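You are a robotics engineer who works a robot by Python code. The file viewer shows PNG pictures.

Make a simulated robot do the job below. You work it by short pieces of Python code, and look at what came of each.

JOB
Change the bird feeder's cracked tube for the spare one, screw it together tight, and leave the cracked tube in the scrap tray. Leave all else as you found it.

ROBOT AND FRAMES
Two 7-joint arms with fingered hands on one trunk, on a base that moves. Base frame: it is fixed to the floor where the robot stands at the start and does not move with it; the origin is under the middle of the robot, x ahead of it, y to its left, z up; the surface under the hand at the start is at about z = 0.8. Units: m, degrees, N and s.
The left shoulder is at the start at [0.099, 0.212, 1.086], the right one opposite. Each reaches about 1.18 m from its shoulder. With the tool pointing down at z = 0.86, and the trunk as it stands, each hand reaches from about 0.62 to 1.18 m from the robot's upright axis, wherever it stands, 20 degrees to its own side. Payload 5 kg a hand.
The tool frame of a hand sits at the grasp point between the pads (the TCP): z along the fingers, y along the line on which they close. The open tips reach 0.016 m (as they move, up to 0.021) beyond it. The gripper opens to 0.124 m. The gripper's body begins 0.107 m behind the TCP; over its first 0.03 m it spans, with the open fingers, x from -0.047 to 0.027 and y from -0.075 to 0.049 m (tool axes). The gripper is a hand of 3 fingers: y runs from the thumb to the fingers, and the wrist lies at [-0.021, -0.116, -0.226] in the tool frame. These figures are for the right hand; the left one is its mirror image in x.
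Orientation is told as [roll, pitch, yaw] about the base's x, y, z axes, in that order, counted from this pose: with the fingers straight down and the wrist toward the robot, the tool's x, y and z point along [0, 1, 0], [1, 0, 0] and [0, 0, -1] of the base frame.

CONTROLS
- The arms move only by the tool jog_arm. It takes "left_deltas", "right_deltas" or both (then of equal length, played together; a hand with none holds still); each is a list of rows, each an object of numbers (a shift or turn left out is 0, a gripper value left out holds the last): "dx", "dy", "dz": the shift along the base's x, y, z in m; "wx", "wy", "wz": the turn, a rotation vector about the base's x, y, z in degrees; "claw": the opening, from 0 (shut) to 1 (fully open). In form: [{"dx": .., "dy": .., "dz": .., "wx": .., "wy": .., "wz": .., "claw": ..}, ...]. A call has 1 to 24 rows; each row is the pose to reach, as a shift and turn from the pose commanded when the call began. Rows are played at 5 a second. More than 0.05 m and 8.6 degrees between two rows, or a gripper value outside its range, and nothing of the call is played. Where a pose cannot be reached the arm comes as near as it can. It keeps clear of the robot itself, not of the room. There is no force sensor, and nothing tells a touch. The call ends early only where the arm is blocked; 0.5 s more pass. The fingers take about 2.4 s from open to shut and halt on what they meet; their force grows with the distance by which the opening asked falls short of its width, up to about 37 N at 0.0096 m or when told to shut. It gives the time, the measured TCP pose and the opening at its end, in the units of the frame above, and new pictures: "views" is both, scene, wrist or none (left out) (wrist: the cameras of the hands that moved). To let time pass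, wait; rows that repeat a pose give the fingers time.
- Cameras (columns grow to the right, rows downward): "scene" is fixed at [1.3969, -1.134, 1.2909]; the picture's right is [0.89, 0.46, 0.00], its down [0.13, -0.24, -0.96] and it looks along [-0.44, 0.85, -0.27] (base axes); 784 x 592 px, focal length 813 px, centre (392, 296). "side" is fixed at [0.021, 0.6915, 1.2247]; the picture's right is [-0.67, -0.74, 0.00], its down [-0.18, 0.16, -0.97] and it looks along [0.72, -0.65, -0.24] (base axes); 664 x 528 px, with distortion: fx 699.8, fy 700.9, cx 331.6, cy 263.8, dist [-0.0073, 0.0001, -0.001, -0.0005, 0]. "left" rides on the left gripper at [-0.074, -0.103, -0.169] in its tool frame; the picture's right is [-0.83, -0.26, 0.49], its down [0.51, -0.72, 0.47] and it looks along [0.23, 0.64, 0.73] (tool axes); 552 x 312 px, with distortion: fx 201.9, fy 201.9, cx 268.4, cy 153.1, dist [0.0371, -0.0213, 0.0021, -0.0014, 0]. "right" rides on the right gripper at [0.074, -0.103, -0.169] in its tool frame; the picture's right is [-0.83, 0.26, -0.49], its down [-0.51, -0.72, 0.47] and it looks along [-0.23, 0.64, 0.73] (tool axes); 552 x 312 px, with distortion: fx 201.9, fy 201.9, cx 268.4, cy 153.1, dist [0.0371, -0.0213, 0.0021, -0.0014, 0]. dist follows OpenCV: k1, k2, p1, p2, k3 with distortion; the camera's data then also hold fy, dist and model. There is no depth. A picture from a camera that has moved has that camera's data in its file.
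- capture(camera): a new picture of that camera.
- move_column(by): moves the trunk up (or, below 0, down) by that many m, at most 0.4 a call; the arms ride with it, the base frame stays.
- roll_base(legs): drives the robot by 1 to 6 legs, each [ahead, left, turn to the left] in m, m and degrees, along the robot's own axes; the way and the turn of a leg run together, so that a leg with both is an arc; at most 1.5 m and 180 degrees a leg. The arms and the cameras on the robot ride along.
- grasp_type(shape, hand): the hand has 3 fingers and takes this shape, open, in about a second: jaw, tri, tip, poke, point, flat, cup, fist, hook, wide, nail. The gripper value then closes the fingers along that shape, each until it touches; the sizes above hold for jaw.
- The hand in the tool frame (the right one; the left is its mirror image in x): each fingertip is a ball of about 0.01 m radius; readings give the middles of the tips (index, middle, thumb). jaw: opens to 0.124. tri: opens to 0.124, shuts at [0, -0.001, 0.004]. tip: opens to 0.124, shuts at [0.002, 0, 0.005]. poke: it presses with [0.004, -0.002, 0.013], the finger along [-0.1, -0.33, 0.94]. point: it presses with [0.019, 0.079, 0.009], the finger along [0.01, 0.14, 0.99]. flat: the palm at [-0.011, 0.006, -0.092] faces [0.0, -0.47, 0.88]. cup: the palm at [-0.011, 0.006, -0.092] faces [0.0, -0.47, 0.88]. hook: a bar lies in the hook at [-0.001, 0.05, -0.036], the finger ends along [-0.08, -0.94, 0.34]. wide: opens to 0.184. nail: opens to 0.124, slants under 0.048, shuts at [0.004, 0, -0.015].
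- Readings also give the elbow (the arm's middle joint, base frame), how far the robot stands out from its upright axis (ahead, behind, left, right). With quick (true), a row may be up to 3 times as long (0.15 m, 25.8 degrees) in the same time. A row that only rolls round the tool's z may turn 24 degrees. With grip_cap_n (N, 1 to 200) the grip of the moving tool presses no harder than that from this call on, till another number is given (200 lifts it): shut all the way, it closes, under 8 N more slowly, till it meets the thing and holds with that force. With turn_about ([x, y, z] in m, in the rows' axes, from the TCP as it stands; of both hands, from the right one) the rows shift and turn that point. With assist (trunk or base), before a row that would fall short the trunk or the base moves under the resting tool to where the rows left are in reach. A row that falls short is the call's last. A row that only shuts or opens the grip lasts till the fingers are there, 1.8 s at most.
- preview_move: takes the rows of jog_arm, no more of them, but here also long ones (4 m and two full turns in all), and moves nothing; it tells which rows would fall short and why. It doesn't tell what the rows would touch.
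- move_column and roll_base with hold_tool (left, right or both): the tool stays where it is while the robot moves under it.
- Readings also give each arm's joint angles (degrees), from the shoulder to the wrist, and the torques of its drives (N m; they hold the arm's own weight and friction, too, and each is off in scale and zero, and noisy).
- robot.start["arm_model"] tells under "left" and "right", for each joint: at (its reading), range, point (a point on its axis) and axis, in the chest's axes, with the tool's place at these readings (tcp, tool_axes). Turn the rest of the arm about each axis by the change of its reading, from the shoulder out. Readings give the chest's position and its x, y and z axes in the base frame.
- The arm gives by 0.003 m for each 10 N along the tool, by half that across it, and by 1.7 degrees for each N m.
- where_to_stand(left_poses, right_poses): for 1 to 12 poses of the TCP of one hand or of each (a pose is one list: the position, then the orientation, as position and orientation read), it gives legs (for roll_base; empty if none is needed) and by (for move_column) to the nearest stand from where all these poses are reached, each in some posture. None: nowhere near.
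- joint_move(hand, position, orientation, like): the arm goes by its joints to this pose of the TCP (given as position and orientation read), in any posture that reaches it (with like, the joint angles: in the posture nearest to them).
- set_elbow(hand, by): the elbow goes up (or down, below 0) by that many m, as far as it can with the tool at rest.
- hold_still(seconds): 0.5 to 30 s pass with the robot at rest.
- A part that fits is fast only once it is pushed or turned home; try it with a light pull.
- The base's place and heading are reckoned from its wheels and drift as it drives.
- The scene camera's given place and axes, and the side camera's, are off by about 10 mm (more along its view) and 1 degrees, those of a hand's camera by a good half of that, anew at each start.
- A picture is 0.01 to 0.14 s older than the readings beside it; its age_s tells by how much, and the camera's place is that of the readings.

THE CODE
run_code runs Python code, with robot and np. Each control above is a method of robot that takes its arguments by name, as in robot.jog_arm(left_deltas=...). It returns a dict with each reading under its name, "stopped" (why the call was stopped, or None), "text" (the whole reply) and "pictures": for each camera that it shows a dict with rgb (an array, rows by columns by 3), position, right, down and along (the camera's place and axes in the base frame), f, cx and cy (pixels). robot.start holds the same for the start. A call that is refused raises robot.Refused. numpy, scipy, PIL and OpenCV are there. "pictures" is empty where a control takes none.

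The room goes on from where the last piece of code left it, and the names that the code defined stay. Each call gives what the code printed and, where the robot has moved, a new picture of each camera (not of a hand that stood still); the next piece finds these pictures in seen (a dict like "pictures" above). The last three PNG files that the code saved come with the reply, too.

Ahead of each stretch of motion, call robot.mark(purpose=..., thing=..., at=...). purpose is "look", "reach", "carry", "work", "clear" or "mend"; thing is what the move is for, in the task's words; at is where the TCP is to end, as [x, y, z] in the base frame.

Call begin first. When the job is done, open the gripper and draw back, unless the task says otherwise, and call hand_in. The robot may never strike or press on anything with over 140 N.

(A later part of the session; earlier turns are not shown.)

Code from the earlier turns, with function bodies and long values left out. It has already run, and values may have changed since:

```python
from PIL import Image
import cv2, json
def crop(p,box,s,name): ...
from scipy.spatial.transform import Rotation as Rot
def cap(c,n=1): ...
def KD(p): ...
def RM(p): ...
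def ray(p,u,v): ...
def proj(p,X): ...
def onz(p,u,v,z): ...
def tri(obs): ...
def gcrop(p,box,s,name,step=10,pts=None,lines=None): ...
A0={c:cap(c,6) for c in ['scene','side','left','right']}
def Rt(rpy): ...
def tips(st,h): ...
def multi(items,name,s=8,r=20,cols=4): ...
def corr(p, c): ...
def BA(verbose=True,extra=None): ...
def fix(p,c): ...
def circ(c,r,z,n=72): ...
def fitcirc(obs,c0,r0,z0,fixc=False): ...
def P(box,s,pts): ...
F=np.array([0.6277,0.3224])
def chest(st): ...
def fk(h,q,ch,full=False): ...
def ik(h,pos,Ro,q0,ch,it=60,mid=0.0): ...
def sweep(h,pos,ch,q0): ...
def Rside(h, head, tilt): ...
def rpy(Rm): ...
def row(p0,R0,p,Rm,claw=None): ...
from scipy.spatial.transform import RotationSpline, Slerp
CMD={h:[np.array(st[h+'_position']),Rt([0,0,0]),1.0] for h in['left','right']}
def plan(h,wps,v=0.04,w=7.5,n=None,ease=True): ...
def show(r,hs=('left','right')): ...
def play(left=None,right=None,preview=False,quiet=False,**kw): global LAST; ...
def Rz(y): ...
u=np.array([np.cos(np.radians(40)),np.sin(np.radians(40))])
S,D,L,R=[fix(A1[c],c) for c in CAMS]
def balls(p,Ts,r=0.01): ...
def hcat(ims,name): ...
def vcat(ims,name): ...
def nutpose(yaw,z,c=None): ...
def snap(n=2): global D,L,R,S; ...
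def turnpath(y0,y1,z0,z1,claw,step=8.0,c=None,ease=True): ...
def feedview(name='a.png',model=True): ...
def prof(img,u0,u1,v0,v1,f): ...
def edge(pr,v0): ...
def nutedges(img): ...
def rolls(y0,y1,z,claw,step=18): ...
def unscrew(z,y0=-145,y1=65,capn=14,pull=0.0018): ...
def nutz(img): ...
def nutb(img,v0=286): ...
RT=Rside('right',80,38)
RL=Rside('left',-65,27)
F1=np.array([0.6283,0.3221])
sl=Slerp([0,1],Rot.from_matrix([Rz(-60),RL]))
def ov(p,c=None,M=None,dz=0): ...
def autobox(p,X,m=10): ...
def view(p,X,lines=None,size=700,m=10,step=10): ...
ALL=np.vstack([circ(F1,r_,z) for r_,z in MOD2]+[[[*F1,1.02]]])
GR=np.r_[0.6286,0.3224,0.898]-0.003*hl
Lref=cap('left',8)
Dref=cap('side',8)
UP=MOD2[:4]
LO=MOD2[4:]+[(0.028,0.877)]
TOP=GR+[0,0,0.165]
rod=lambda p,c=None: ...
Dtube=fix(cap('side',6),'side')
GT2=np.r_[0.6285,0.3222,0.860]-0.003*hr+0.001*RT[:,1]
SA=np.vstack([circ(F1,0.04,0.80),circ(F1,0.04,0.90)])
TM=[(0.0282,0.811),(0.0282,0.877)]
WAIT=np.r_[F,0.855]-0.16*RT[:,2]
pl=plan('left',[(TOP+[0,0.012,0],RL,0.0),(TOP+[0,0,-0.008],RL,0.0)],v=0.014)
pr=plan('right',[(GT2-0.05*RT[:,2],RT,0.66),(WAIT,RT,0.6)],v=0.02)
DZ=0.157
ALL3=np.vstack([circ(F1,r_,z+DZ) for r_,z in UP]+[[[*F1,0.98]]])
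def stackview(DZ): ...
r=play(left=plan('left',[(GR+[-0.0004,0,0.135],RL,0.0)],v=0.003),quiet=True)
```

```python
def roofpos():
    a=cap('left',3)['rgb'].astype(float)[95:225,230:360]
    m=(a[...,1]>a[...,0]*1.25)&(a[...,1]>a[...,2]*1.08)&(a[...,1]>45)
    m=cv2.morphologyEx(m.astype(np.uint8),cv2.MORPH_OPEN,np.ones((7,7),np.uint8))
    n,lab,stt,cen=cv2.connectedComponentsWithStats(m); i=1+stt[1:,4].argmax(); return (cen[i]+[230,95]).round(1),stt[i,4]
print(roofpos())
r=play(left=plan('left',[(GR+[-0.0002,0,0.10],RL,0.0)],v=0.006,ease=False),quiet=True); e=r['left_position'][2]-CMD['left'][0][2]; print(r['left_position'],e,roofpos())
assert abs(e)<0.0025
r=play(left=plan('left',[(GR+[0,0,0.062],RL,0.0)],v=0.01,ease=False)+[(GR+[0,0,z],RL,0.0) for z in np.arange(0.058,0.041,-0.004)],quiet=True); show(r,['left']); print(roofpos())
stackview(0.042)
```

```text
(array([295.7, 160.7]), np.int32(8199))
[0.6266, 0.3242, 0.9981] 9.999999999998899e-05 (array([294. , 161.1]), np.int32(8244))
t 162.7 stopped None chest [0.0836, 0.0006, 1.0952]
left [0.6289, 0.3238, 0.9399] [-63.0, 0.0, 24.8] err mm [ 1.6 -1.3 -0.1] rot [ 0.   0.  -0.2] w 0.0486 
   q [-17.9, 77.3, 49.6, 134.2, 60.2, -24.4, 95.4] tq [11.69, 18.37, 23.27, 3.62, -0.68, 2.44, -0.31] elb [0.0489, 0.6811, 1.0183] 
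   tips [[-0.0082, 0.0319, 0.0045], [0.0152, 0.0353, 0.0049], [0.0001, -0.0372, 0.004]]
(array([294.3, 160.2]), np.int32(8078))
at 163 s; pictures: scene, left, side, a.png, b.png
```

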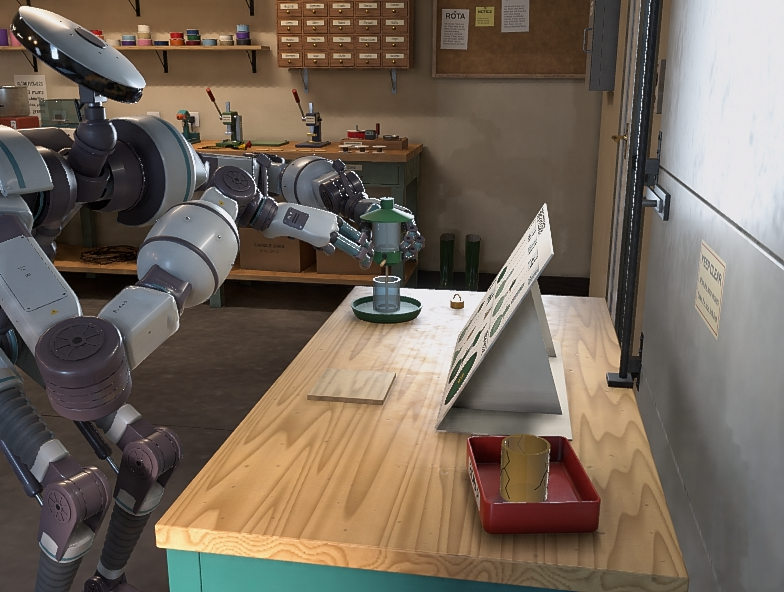

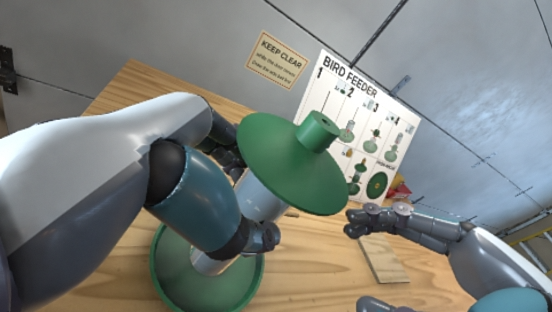

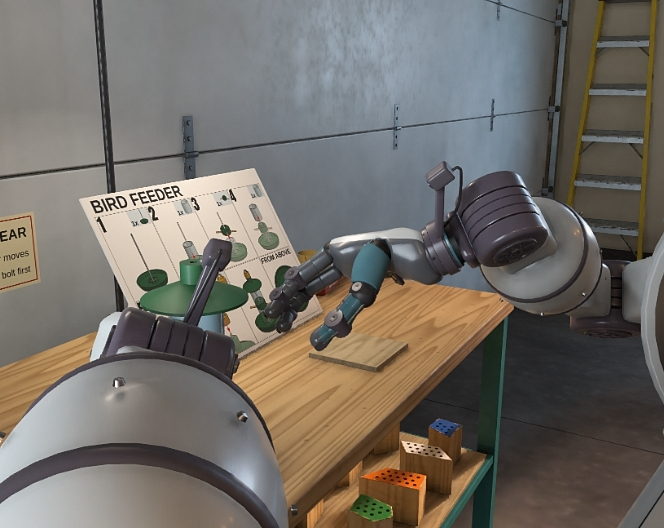

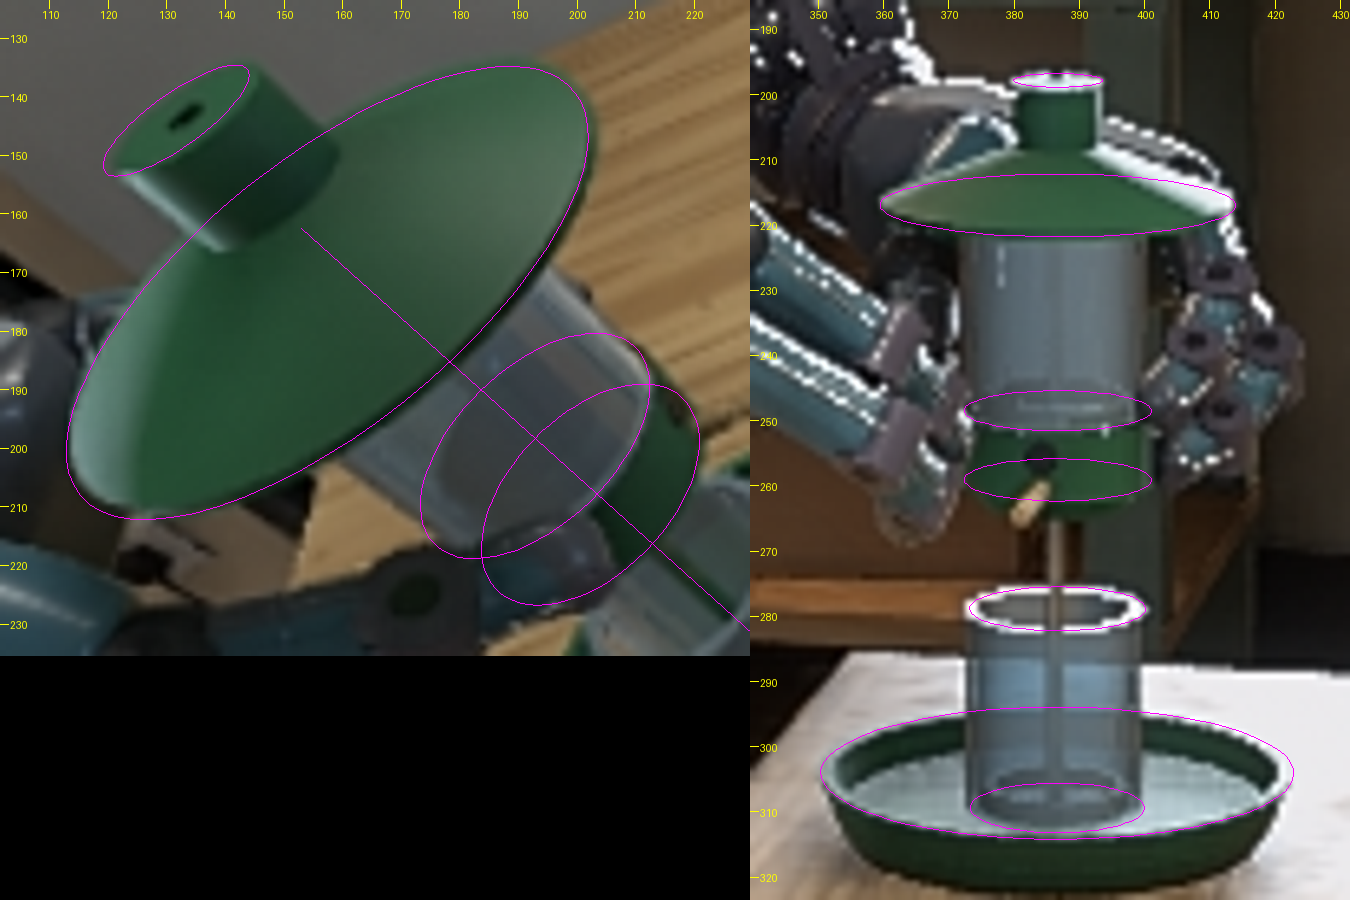

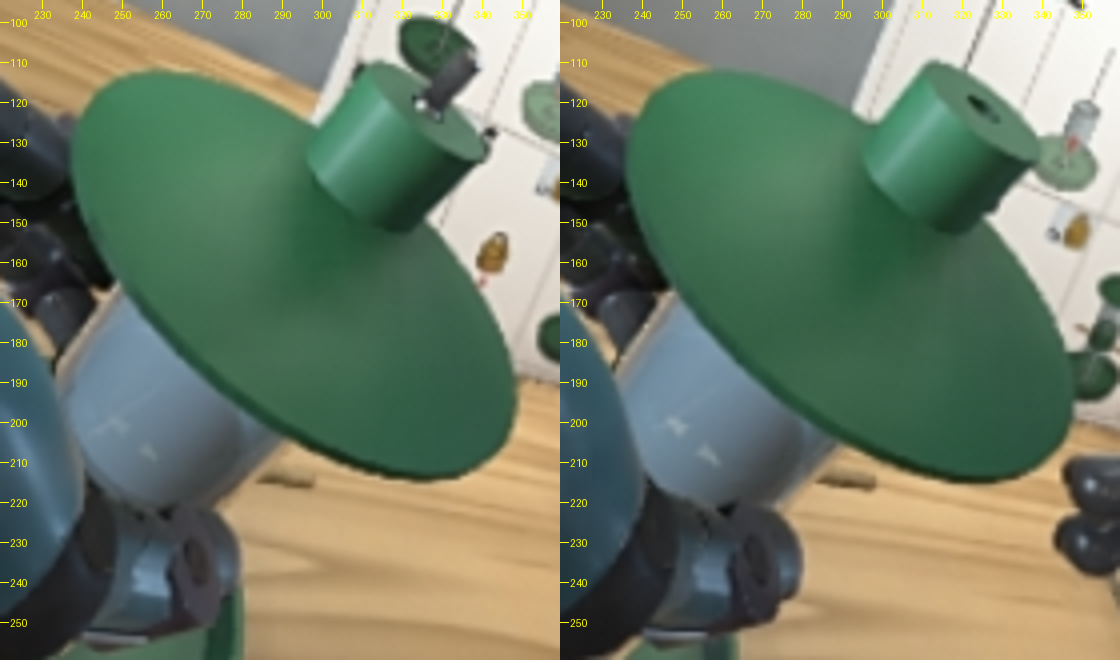

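```python
r=play(left=[(GR+[-0.0004,0.0003,z],RL,0.0) for z in np.arange(0.038,0.0195,-0.0045)],quiet=True); rp=roofpos(); print(r['left_position'],rp)
assert np.linalg.norm(rp[0]-[294.8,160.5])<3
r=play(left=[(GR+[-0.0004,0.0003,z],RL,0.0) for z in [0.016,0.012,0.009,0.006,0.003,0.001,-0.0008]],quiet=True); show(r,['left']); print(roofpos())
stackview(0.0)
hcat([gcrop(Dref,(135,280,255,370),6,None),gcrop(D,(135,280,255,370),6,None)],'c.png')
```

```text
[0.6286, 0.3253, 0.9187] (array([294.8, 159.5]), np.int32(8098))
t 165.7 stopped None chest [0.0831, 0.0005, 1.0953]
left [0.6291, 0.3255, 0.8989] [-63.0, -0.1, 24.8] err mm [2.2 0.1 1.7] rot [ 0.  -0.1 -0.2] w 0.0487 
   q [-16.5, 76.9, 42.2, 133.1, 52.1, -20.3, 99.1] tq [8.42, 19.31, 18.09, 4.4, -0.81, 1.45, -0.62] elb [0.0484, 0.6803, 1.0112] 
   tips [[-0.0082, 0.0319, 0.0045], [0.0152, 0.0353, 0.0049], [-0.0007, -0.0372, 0.0039]]
(array([294.5, 160.1]), np.int32(7860))
at 166 s; pictures: scene, left, side, a.png, b.png, c.png
```

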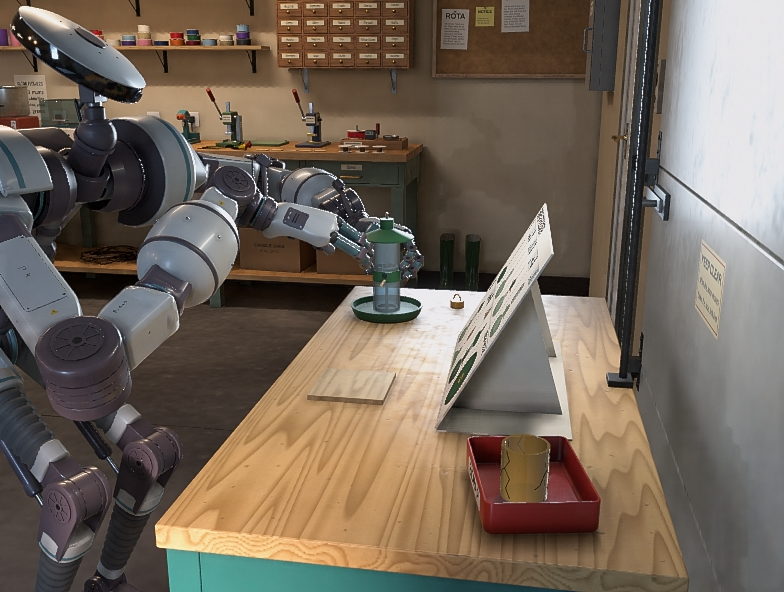

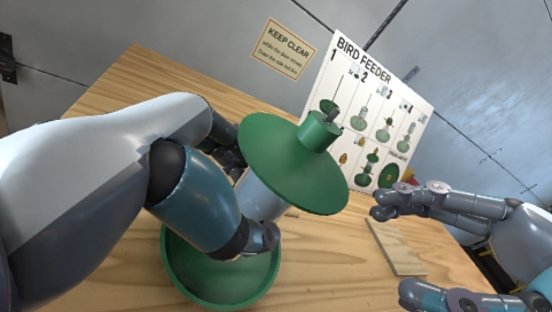

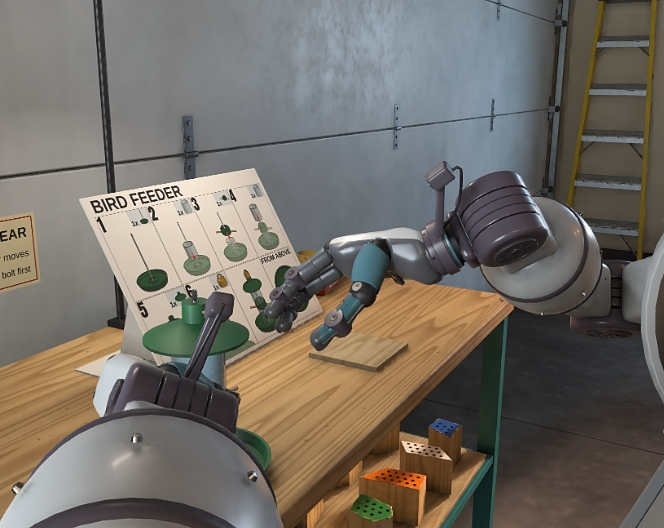

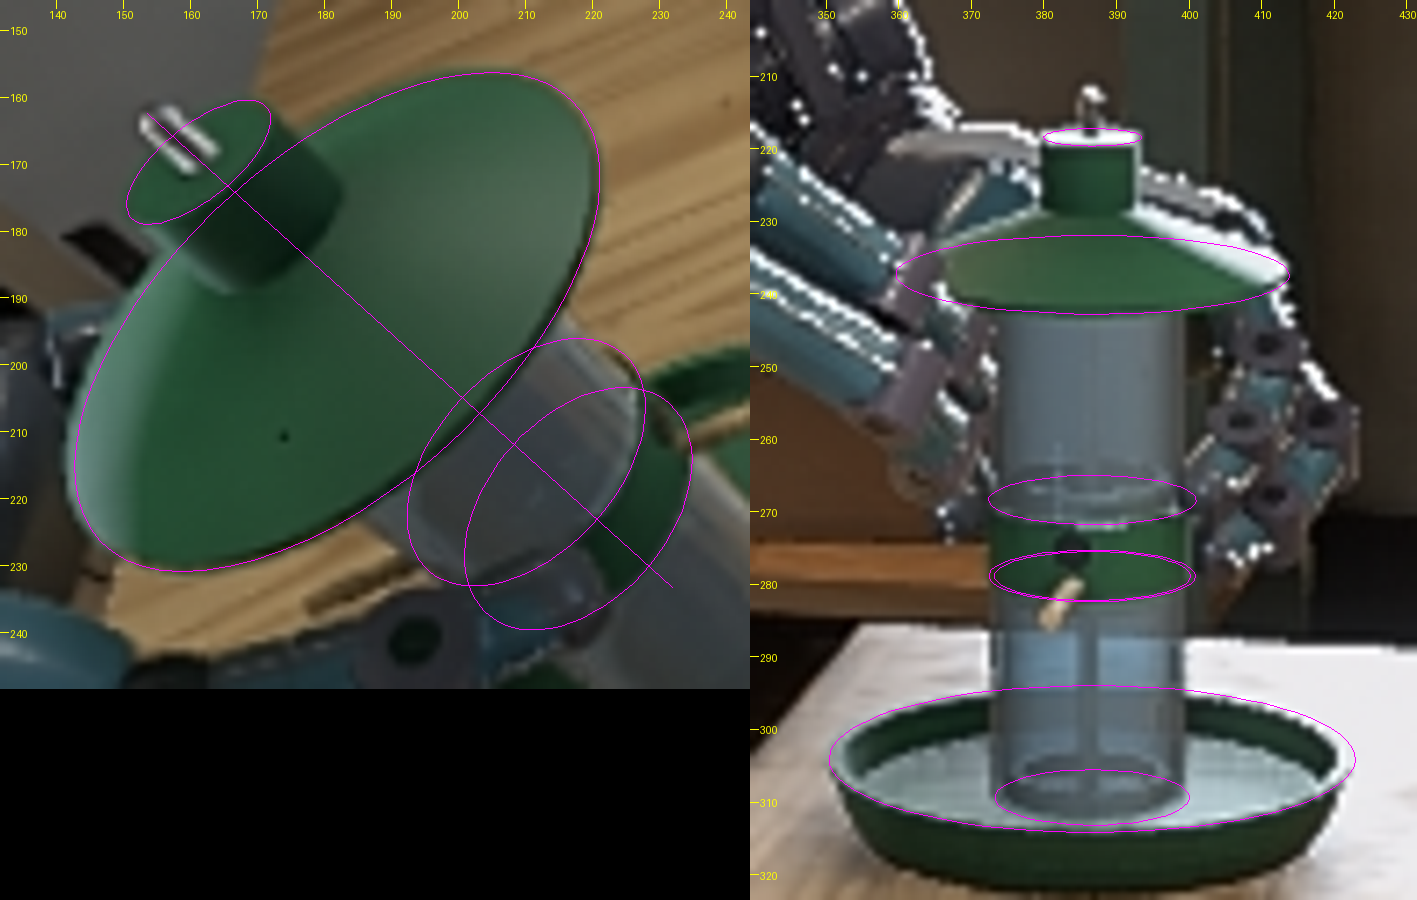

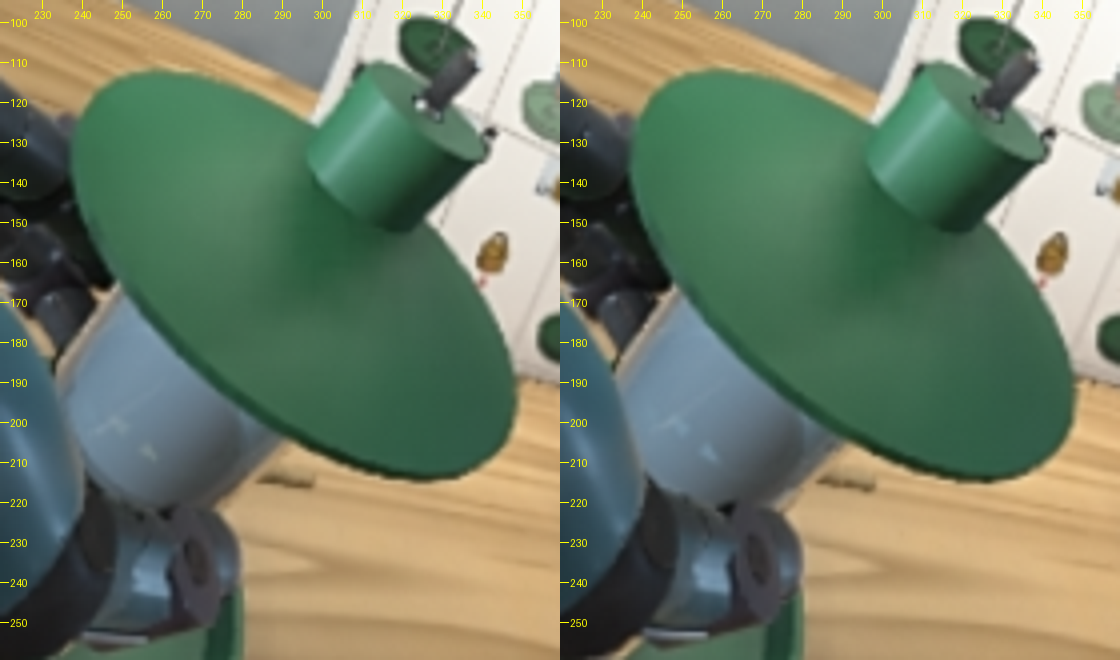

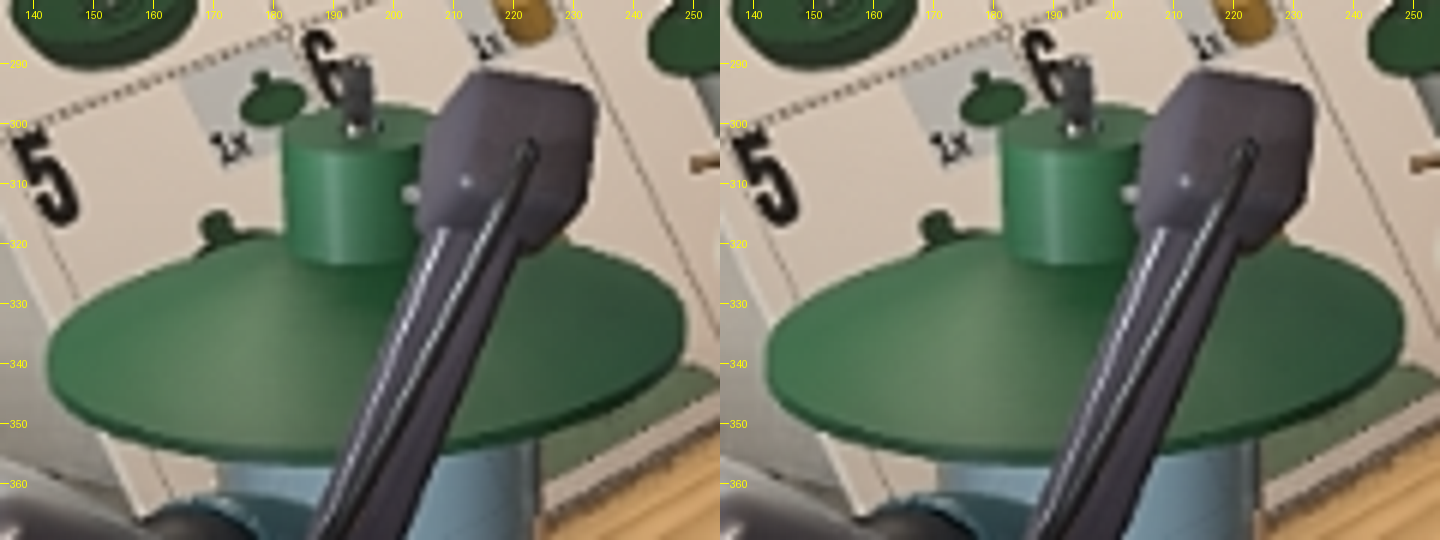

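```python
robot.mark(purpose='clear',thing="perch ring",at=list(GR-0.075*RL[:,2]))
r=play(left=[(CMD['left'][0],RL,0.72)],quiet=True)
NP=np.array([0.7384,0.4393])
Rp2=Rt([0,-25,40]); pp2=np.r_[F1-0.0733*u,0.8232]+0.003*Rp2[:,0]
robot.mark(purpose='reach',thing="bird feeder's nut on the table (left hand) and dish rim (right hand)",at=[*NP,0.845])
pl=plan('left',[(GR-0.075*RL[:,2],RL,0.75),([0.60,0.435,0.94],sl(0.95).as_matrix(),0.72),([0.675,0.47,0.925],sl(0.5).as_matrix(),0.55),([*NP,0.875],Rz(-60),0.38),([*NP,0.845],Rz(-60),0.36)],v=0.027)
pr=[tuple(CMD['right'])]*6+plan('right',[([0.552,0.225,0.905],Slerp([0,1],Rot.from_matrix([Rp2,RT]))(0.3).as_matrix(),0.2),(pp2-0.03*Rp2[:,2],Rp2,0.12)],v=0.025,n=len(pl)-6)
print(len(pl),len(pr)); play(pl,pr,preview=True)
r=play(pl,pr)
snap(5)
NM=[(0.0148,0.8165),(0.0148,0.801)]; NA=np.vstack([circ(NP,0.03,0.80),circ(NP,0.03,0.85)])
hcat([view(L,NA,ov(L,NP,NM),600),view(D,NA,ov(D,NP,NM),600)],'a.png')
hcat([view(S,ALL,ov(S),800),view(R,ALL,ov(R),800)],'b.png')
```

```text
21 21
21 rows: every row is in reach
left fingertips at the last pose, as now bent (base frame): [[0.758, 0.388, 0.84], [0.78, 0.4, 0.84], [0.711, 0.487, 0.841]]
right fingertips at the last pose, as now bent (base frame): [[0.588, 0.305, 0.867], [0.605, 0.286, 0.867], [0.528, 0.242, 0.828]]
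t 172.0 stopped None chest [0.0836, -0.0009, 1.0996]
left [0.7384, 0.4396, 0.8472] [-0.3, 0.0, -60.0] err mm [0.  0.3 2.2] rot [-0.2  0.3 -0. ] w 0.0455 
   q [-22.0, 111.2, 46.3, 92.1, 132.2, -51.6, -56.5] tq [27.54, 15.87, 22.03, -2.54, 0.4, 0.63, -0.37] elb [0.2792, 0.645, 1.172] 
   tips [[-0.0073, 0.033, 0.0053], [0.0158, 0.0317, 0.0044], [-0.0002, -0.0331, 0.0032]]
right [0.5587, 0.2703, 0.8524] [0.1, -24.9, 40.0] err mm [-1.8  1.2  2. ] rot [0.  0.1 0. ] w 0.016 
   q [114.1, 14.3, -91.7, 127.5, 17.9, -76.7, 78.8] tq [40.13, 0.03, 14.54, 1.64, -1.12, 0.26, -0.12] elb [0.562, -0.295, 0.9878] 
   tips [[0.0072, 0.0173, 0.0052], [-0.0158, 0.017, 0.0047], [-0.0002, -0.0178, 0.0029]]
at 172 s; pictures: scene, right, left, side, a.png, b.png
```

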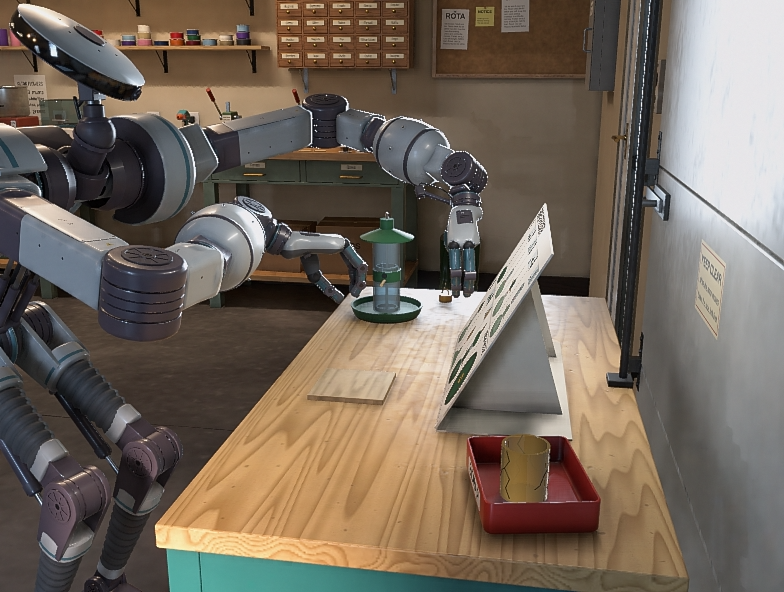

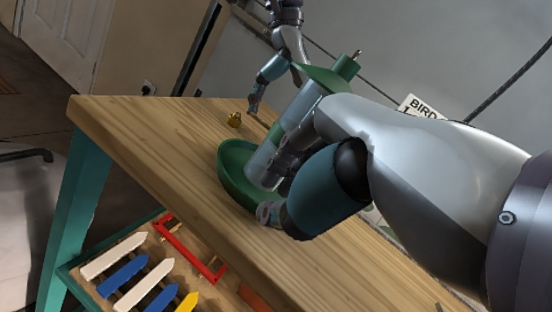

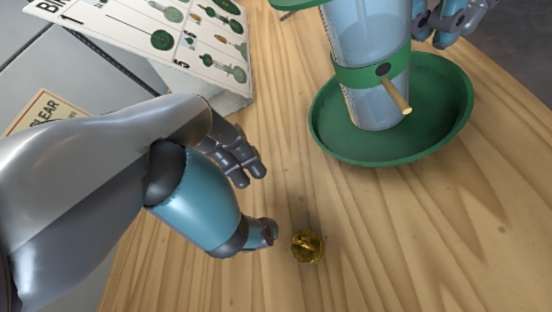

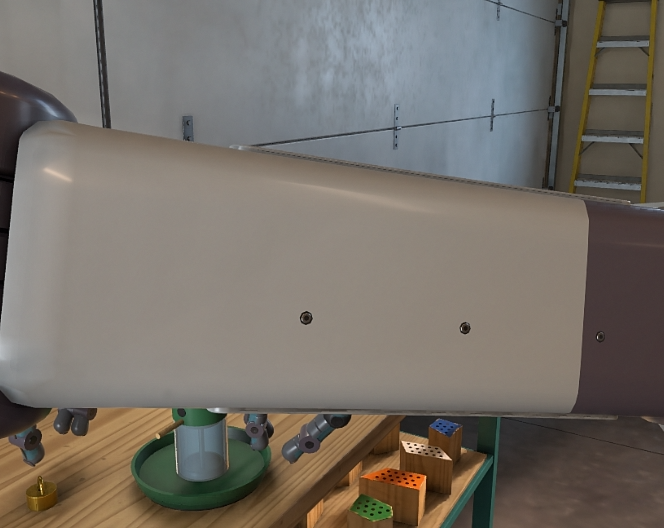

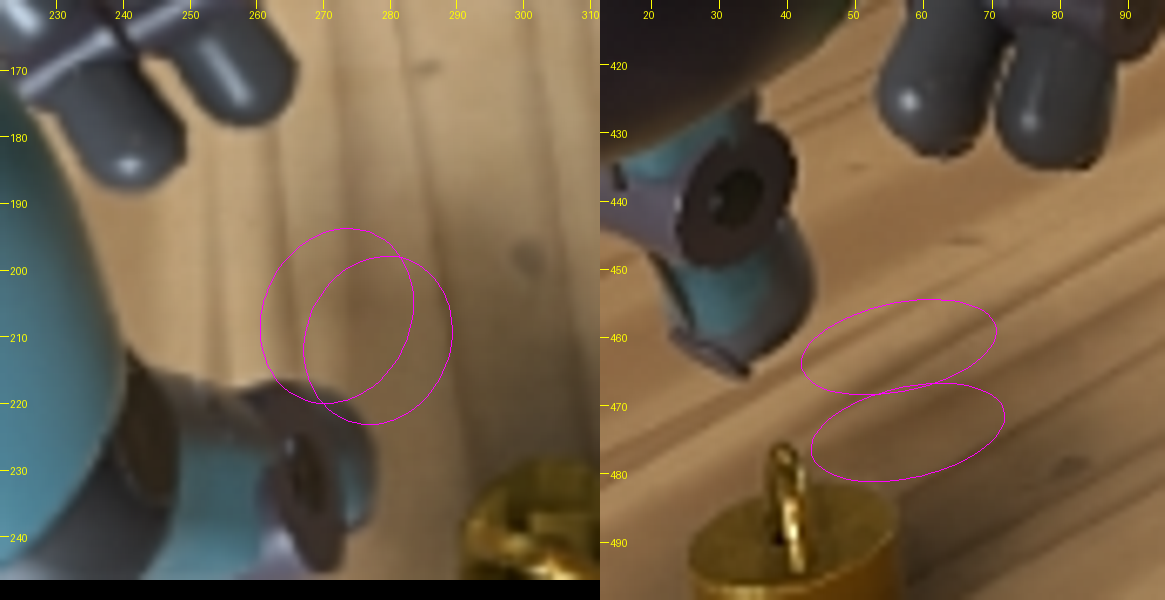

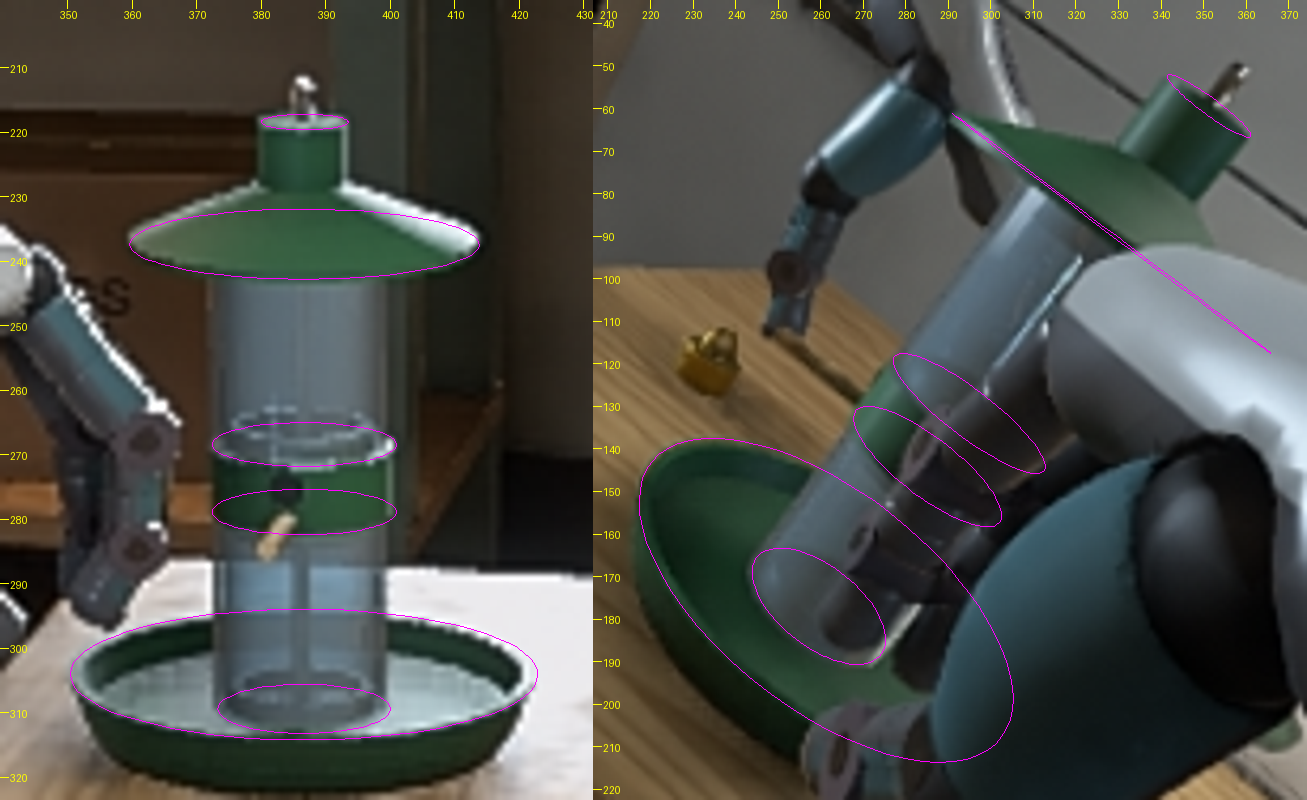

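```python
snap(6)
hcat([gcrop(L,(280,215,340,275),10,None),gcrop(D,(15,465,75,525),10,None)],'a.png')
hcat([gcrop(S,(425,280,465,315),14,None),gcrop(R,(215,100,255,135),14,None)],'b.png')
d=np.abs(S['rgb'].astype(float)-A0['scene']['rgb']).mean(2)
Image.fromarray(np.clip(d*4,0,255).astype(np.uint8)).save('c.png')
print(np.array([x[0] for x in pl]).round(3))
```

```text
[[0.62  0.334 0.905]
 [0.607 0.354 0.919]
 [0.6   0.376 0.929]
 [0.599 0.401 0.935]
 [0.6   0.429 0.94 ]
 [0.602 0.441 0.94 ]
 [0.61  0.45  0.939]
 [0.622 0.457 0.937]
 [0.637 0.463 0.934]
 [0.652 0.467 0.931]
 [0.666 0.469 0.928]
 [0.678 0.47  0.924]
 [0.689 0.467 0.92 ]
 [0.701 0.463 0.916]
 [0.712 0.457 0.91 ]
 [0.723 0.45  0.903]
 [0.731 0.444 0.895]
 [0.737 0.44  0.885]
 [0.738 0.439 0.873]
 [0.738 0.439 0.854]
 [0.738 0.439 0.845]]
at 172 s; pictures: a.png, b.png, c.png
```

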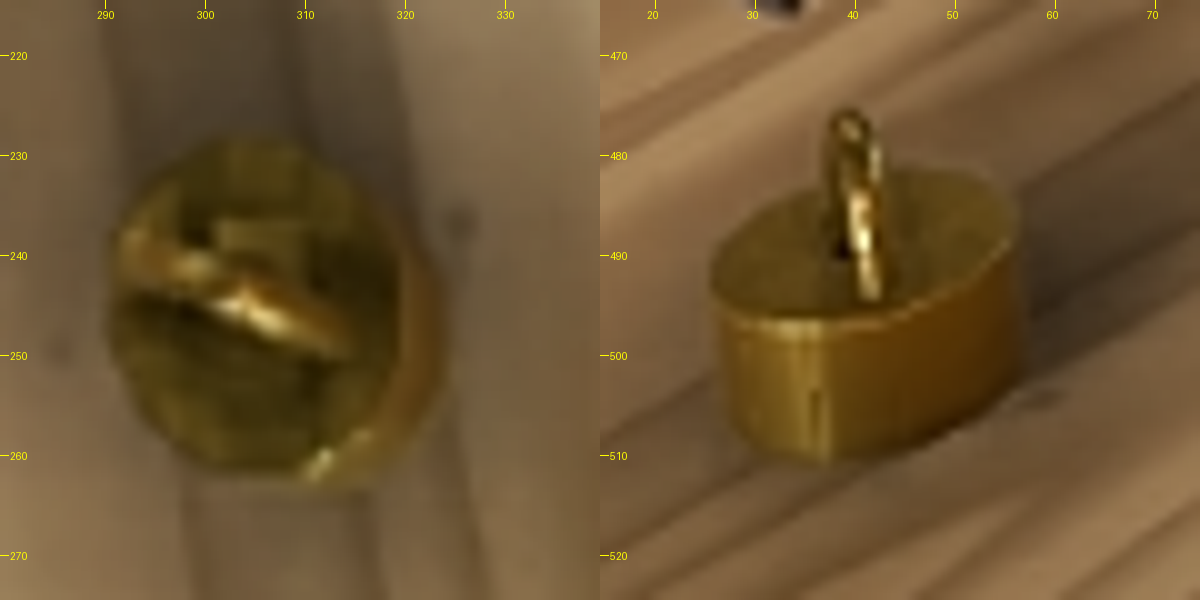

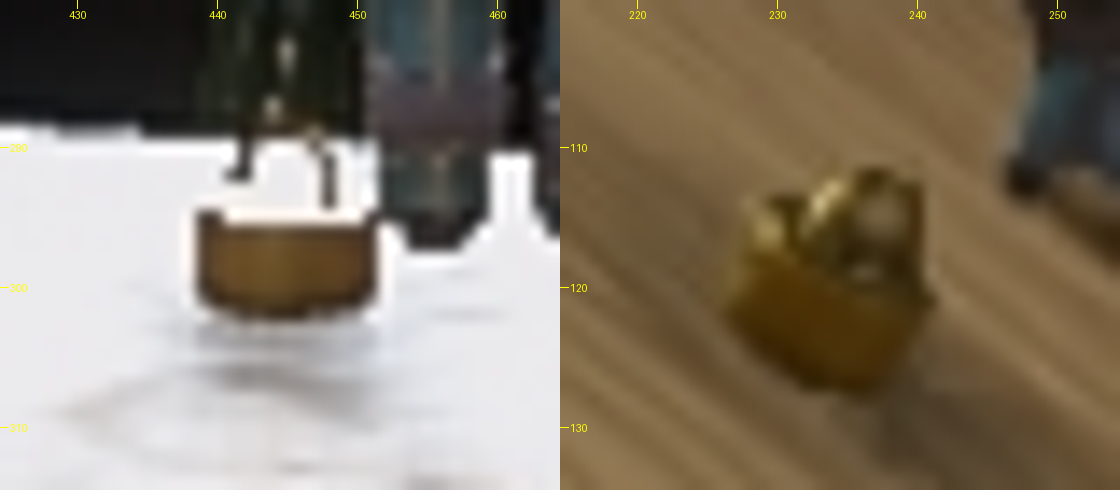

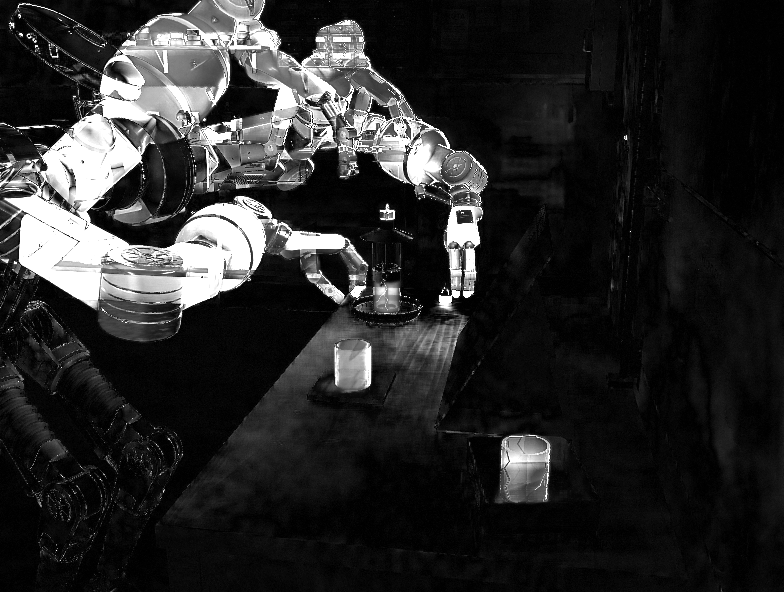

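```python
X,e=tri([(L,305,245),(D,40.8,489.7),(S,444.8,294.2)]); print(X,e,onz(L,305,245,0.8165),onz(D,40.8,489.7,0.8165))
NP=(onz(L,305,245,0.8165)[:2]+onz(D,40.8,489.7,0.8165)[:2])/2
assert np.linalg.norm(NP-X[:2])<0.003
CMD['right'][0]=CMD['right'][0]+[-0.0012,0.0009,0.0015]
robot.mark(purpose='mend',thing="bird feeder's nut, found 5 cm from where it was set",at=[*NP,0.818])
pl=plan('left',[([*(0.8*CMD['left'][0][:2]+0.2*NP),0.855],None,0.36),([*(0.15*CMD['left'][0][:2]+0.85*NP),0.855],None,0.36),([*NP,0.842],None,0.36),([*NP,0.8215],None,0.34)],v=0.013)
pr=plan('right',[(pp2,Rp2,0.12)],v=0.006)
r=play(pl,pr)
snap(4); NA=np.vstack([circ(NP,0.03,0.80),circ(NP,0.03,0.85)])
hcat([view(L,NA,ov(L,NP,NM),600),view(D,NA,ov(D,NP,NM),600)],'a.png')
Tt=tips(r,'right'); print(Tt.round(4),np.linalg.norm(Tt[:,:2]-F1,axis=1).round(4))
hcat([gcrop(D,(160,400,320,520),5,None,lines=ov(D)),gcrop(S,(330,250,430,330),7,None,lines=ov(S))],'b.png')
```

```text
[0.69488661 0.47302599 0.81579728] [array([ 0.4, -0.1]), array([0.1, 0.1]), array([ 0.2, -0.1])] [0.69500942 0.47320239 0.8165    ] [0.69393947 0.47347346 0.8165    ]
t 174.2 stopped None chest [0.0828, 0.0005, 1.0974]
left [0.6948, 0.4733, 0.8221] [-0.1, -0.1, -59.8] err mm [ 0.3 -0.   0.6] rot [-0.1  0.   0.2] w 0.044 
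   q [-19.7, 104.4, 44.1, 95.7, 128.7, -52.9, -58.0] tq [24.72, 19.57, 23.11, -1.27, 0.51, 0.98, -0.42] elb [0.2336, 0.6684, 1.1435] 
   tips [[-0.0077, 0.0317, 0.0049], [0.0148, 0.0302, 0.0042], [0.0001, -0.0321, 0.0029]]
right [0.5711, 0.2771, 0.8235] [0.2, -25.0, 39.9] err mm [ 0.9 -0.2  0.3] rot [ 0.1  0.1 -0. ] w 0.0156 
   q [112.6, 14.1, -93.4, 125.0, 15.4, -74.3, 79.0] tq [40.33, 0.97, 12.98, 1.27, -0.82, 0.23, 0.05] elb [0.5567, -0.2936, 0.9676] 
   tips [[0.0072, 0.0173, 0.0052], [-0.0158, 0.017, 0.0047], [-0.0002, -0.0178, 0.0029]]
[[0.5802 0.2941 0.8261]
 [0.5946 0.2762 0.8264]
 [0.5598 0.2674 0.8133]] [0.0557 0.057  0.0877]
at 174 s; pictures: scene, right, left, side, a.png, b.png
```

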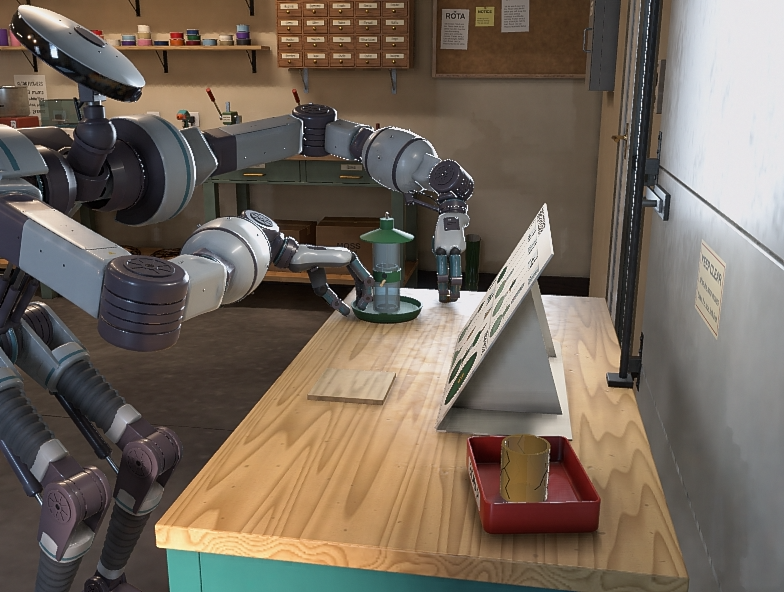

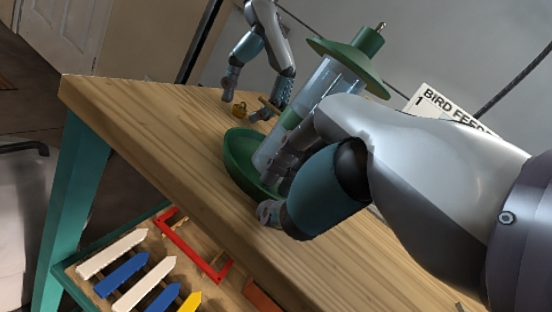

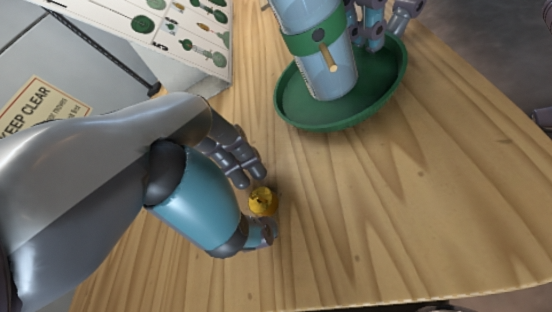

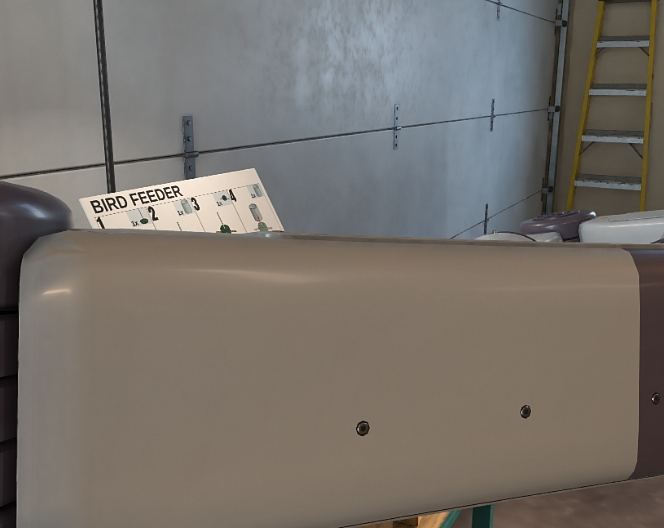

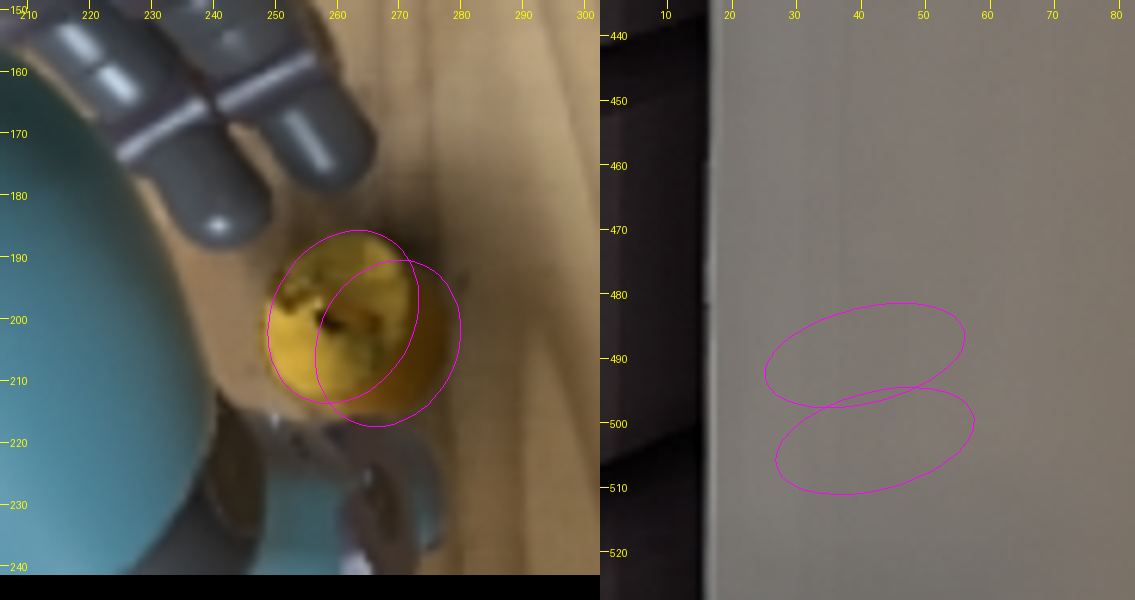

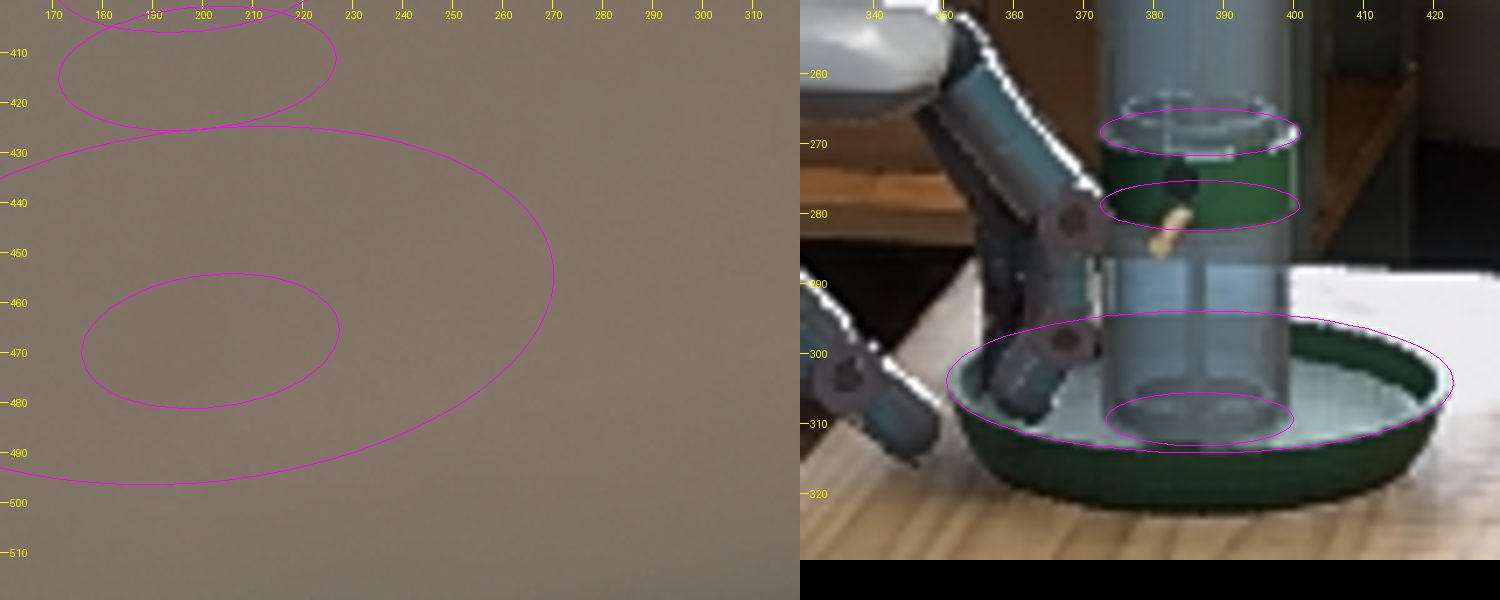

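```python
robot.mark(purpose='reach',thing="bird feeder's dish rim, to steady it",at=list(pp2))
r=play(right=[(pp2+[-0.0004,0,-0.0003],Rp2,0.11),(pp2+[-0.0004,0,-0.0003],Rp2,0.0)],grip_cap_n=37,quiet=True)
robot.mark(purpose='reach',thing="bird feeder's nut",at=[*NP,0.817])
r=play(left=[([*NP,0.819],Rz(-60),0.31),([*NP,0.8168],Rz(-60),0.28),([*NP,0.8168],Rz(-60),0.0)],grip_cap_n=14)
La=cap('left',4)
robot.mark(purpose='carry',thing="bird feeder's nut, onto the rod",at=[*F1,1.04])
r=play(left=plan('left',[([*NP,0.845],None,0.0)],v=0.008,ease=False),quiet=True); show(r,['left'])
snap(4)
hcat([gcrop(La,(230,170,290,230),9,None),gcrop(L,(230,170,290,230),9,None),view(R,np.vstack([circ(NP,0.03,0.81),circ(NP,0.03,0.86)]),None,540,2)],'a.png')
hcat([view(S,ALL,ov(S),800),view(R,ALL,ov(R),800)],'b.png')
```

```text
t 177.6 stopped None chest [0.083, 0.0006, 1.0973]
left [0.6961, 0.4733, 0.8177] [-0.1, -0.1, -59.8] err mm [ 1.6 -0.   0.9] rot [-0.1  0.   0.2] w 0.0221 
   q [-20.0, 104.4, 44.0, 95.7, 128.9, -52.5, -58.3] tq [24.65, 18.43, 20.44, -2.25, 0.32, 0.53, -0.37] elb [0.2346, 0.6695, 1.1441] 
   tips [[-0.0076, 0.0223, 0.0057], [0.0148, 0.0155, 0.005], [0.0002, -0.0251, 0.0036]]
right [0.5705, 0.277, 0.8217] [0.2, -25.0, 39.9] err mm [ 0.7 -0.3 -1.2] rot [ 0.1  0.1 -0. ] w 0.0002 
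   q [112.5, 14.1, -93.5, 125.0, 15.2, -74.4, 79.1] tq [42.58, 1.24, 17.32, 1.85, -2.15, 0.17, -0.07] elb [0.5555, -0.292, 0.9708] 
   tips [[0.0081, 0.0071, 0.0042], [-0.0145, 0.0096, 0.004], [0.0006, -0.0104, 0.0033]]
t 178.8 stopped None chest [0.083, 0.0006, 1.0973]
left [0.6947, 0.4732, 0.8463] [0.0, -0.1, -59.8] err mm [ 0.2 -0.1  1.3] rot [-0.1 -0.1  0.2] w 0.0205 
   q [-17.3, 104.0, 44.5, 96.0, 128.1, -55.1, -56.4] tq [24.45, 20.01, 24.3, -3.1, 0.58, 0.84, -0.44] elb [0.2269, 0.6732, 1.1456] 
   tips [[-0.0083, 0.0196, 0.0045], [0.0156, 0.0173, 0.004], [0.0, -0.0228, 0.0043]]
at 179 s; pictures: scene, right, left, side, a.png, b.png
```

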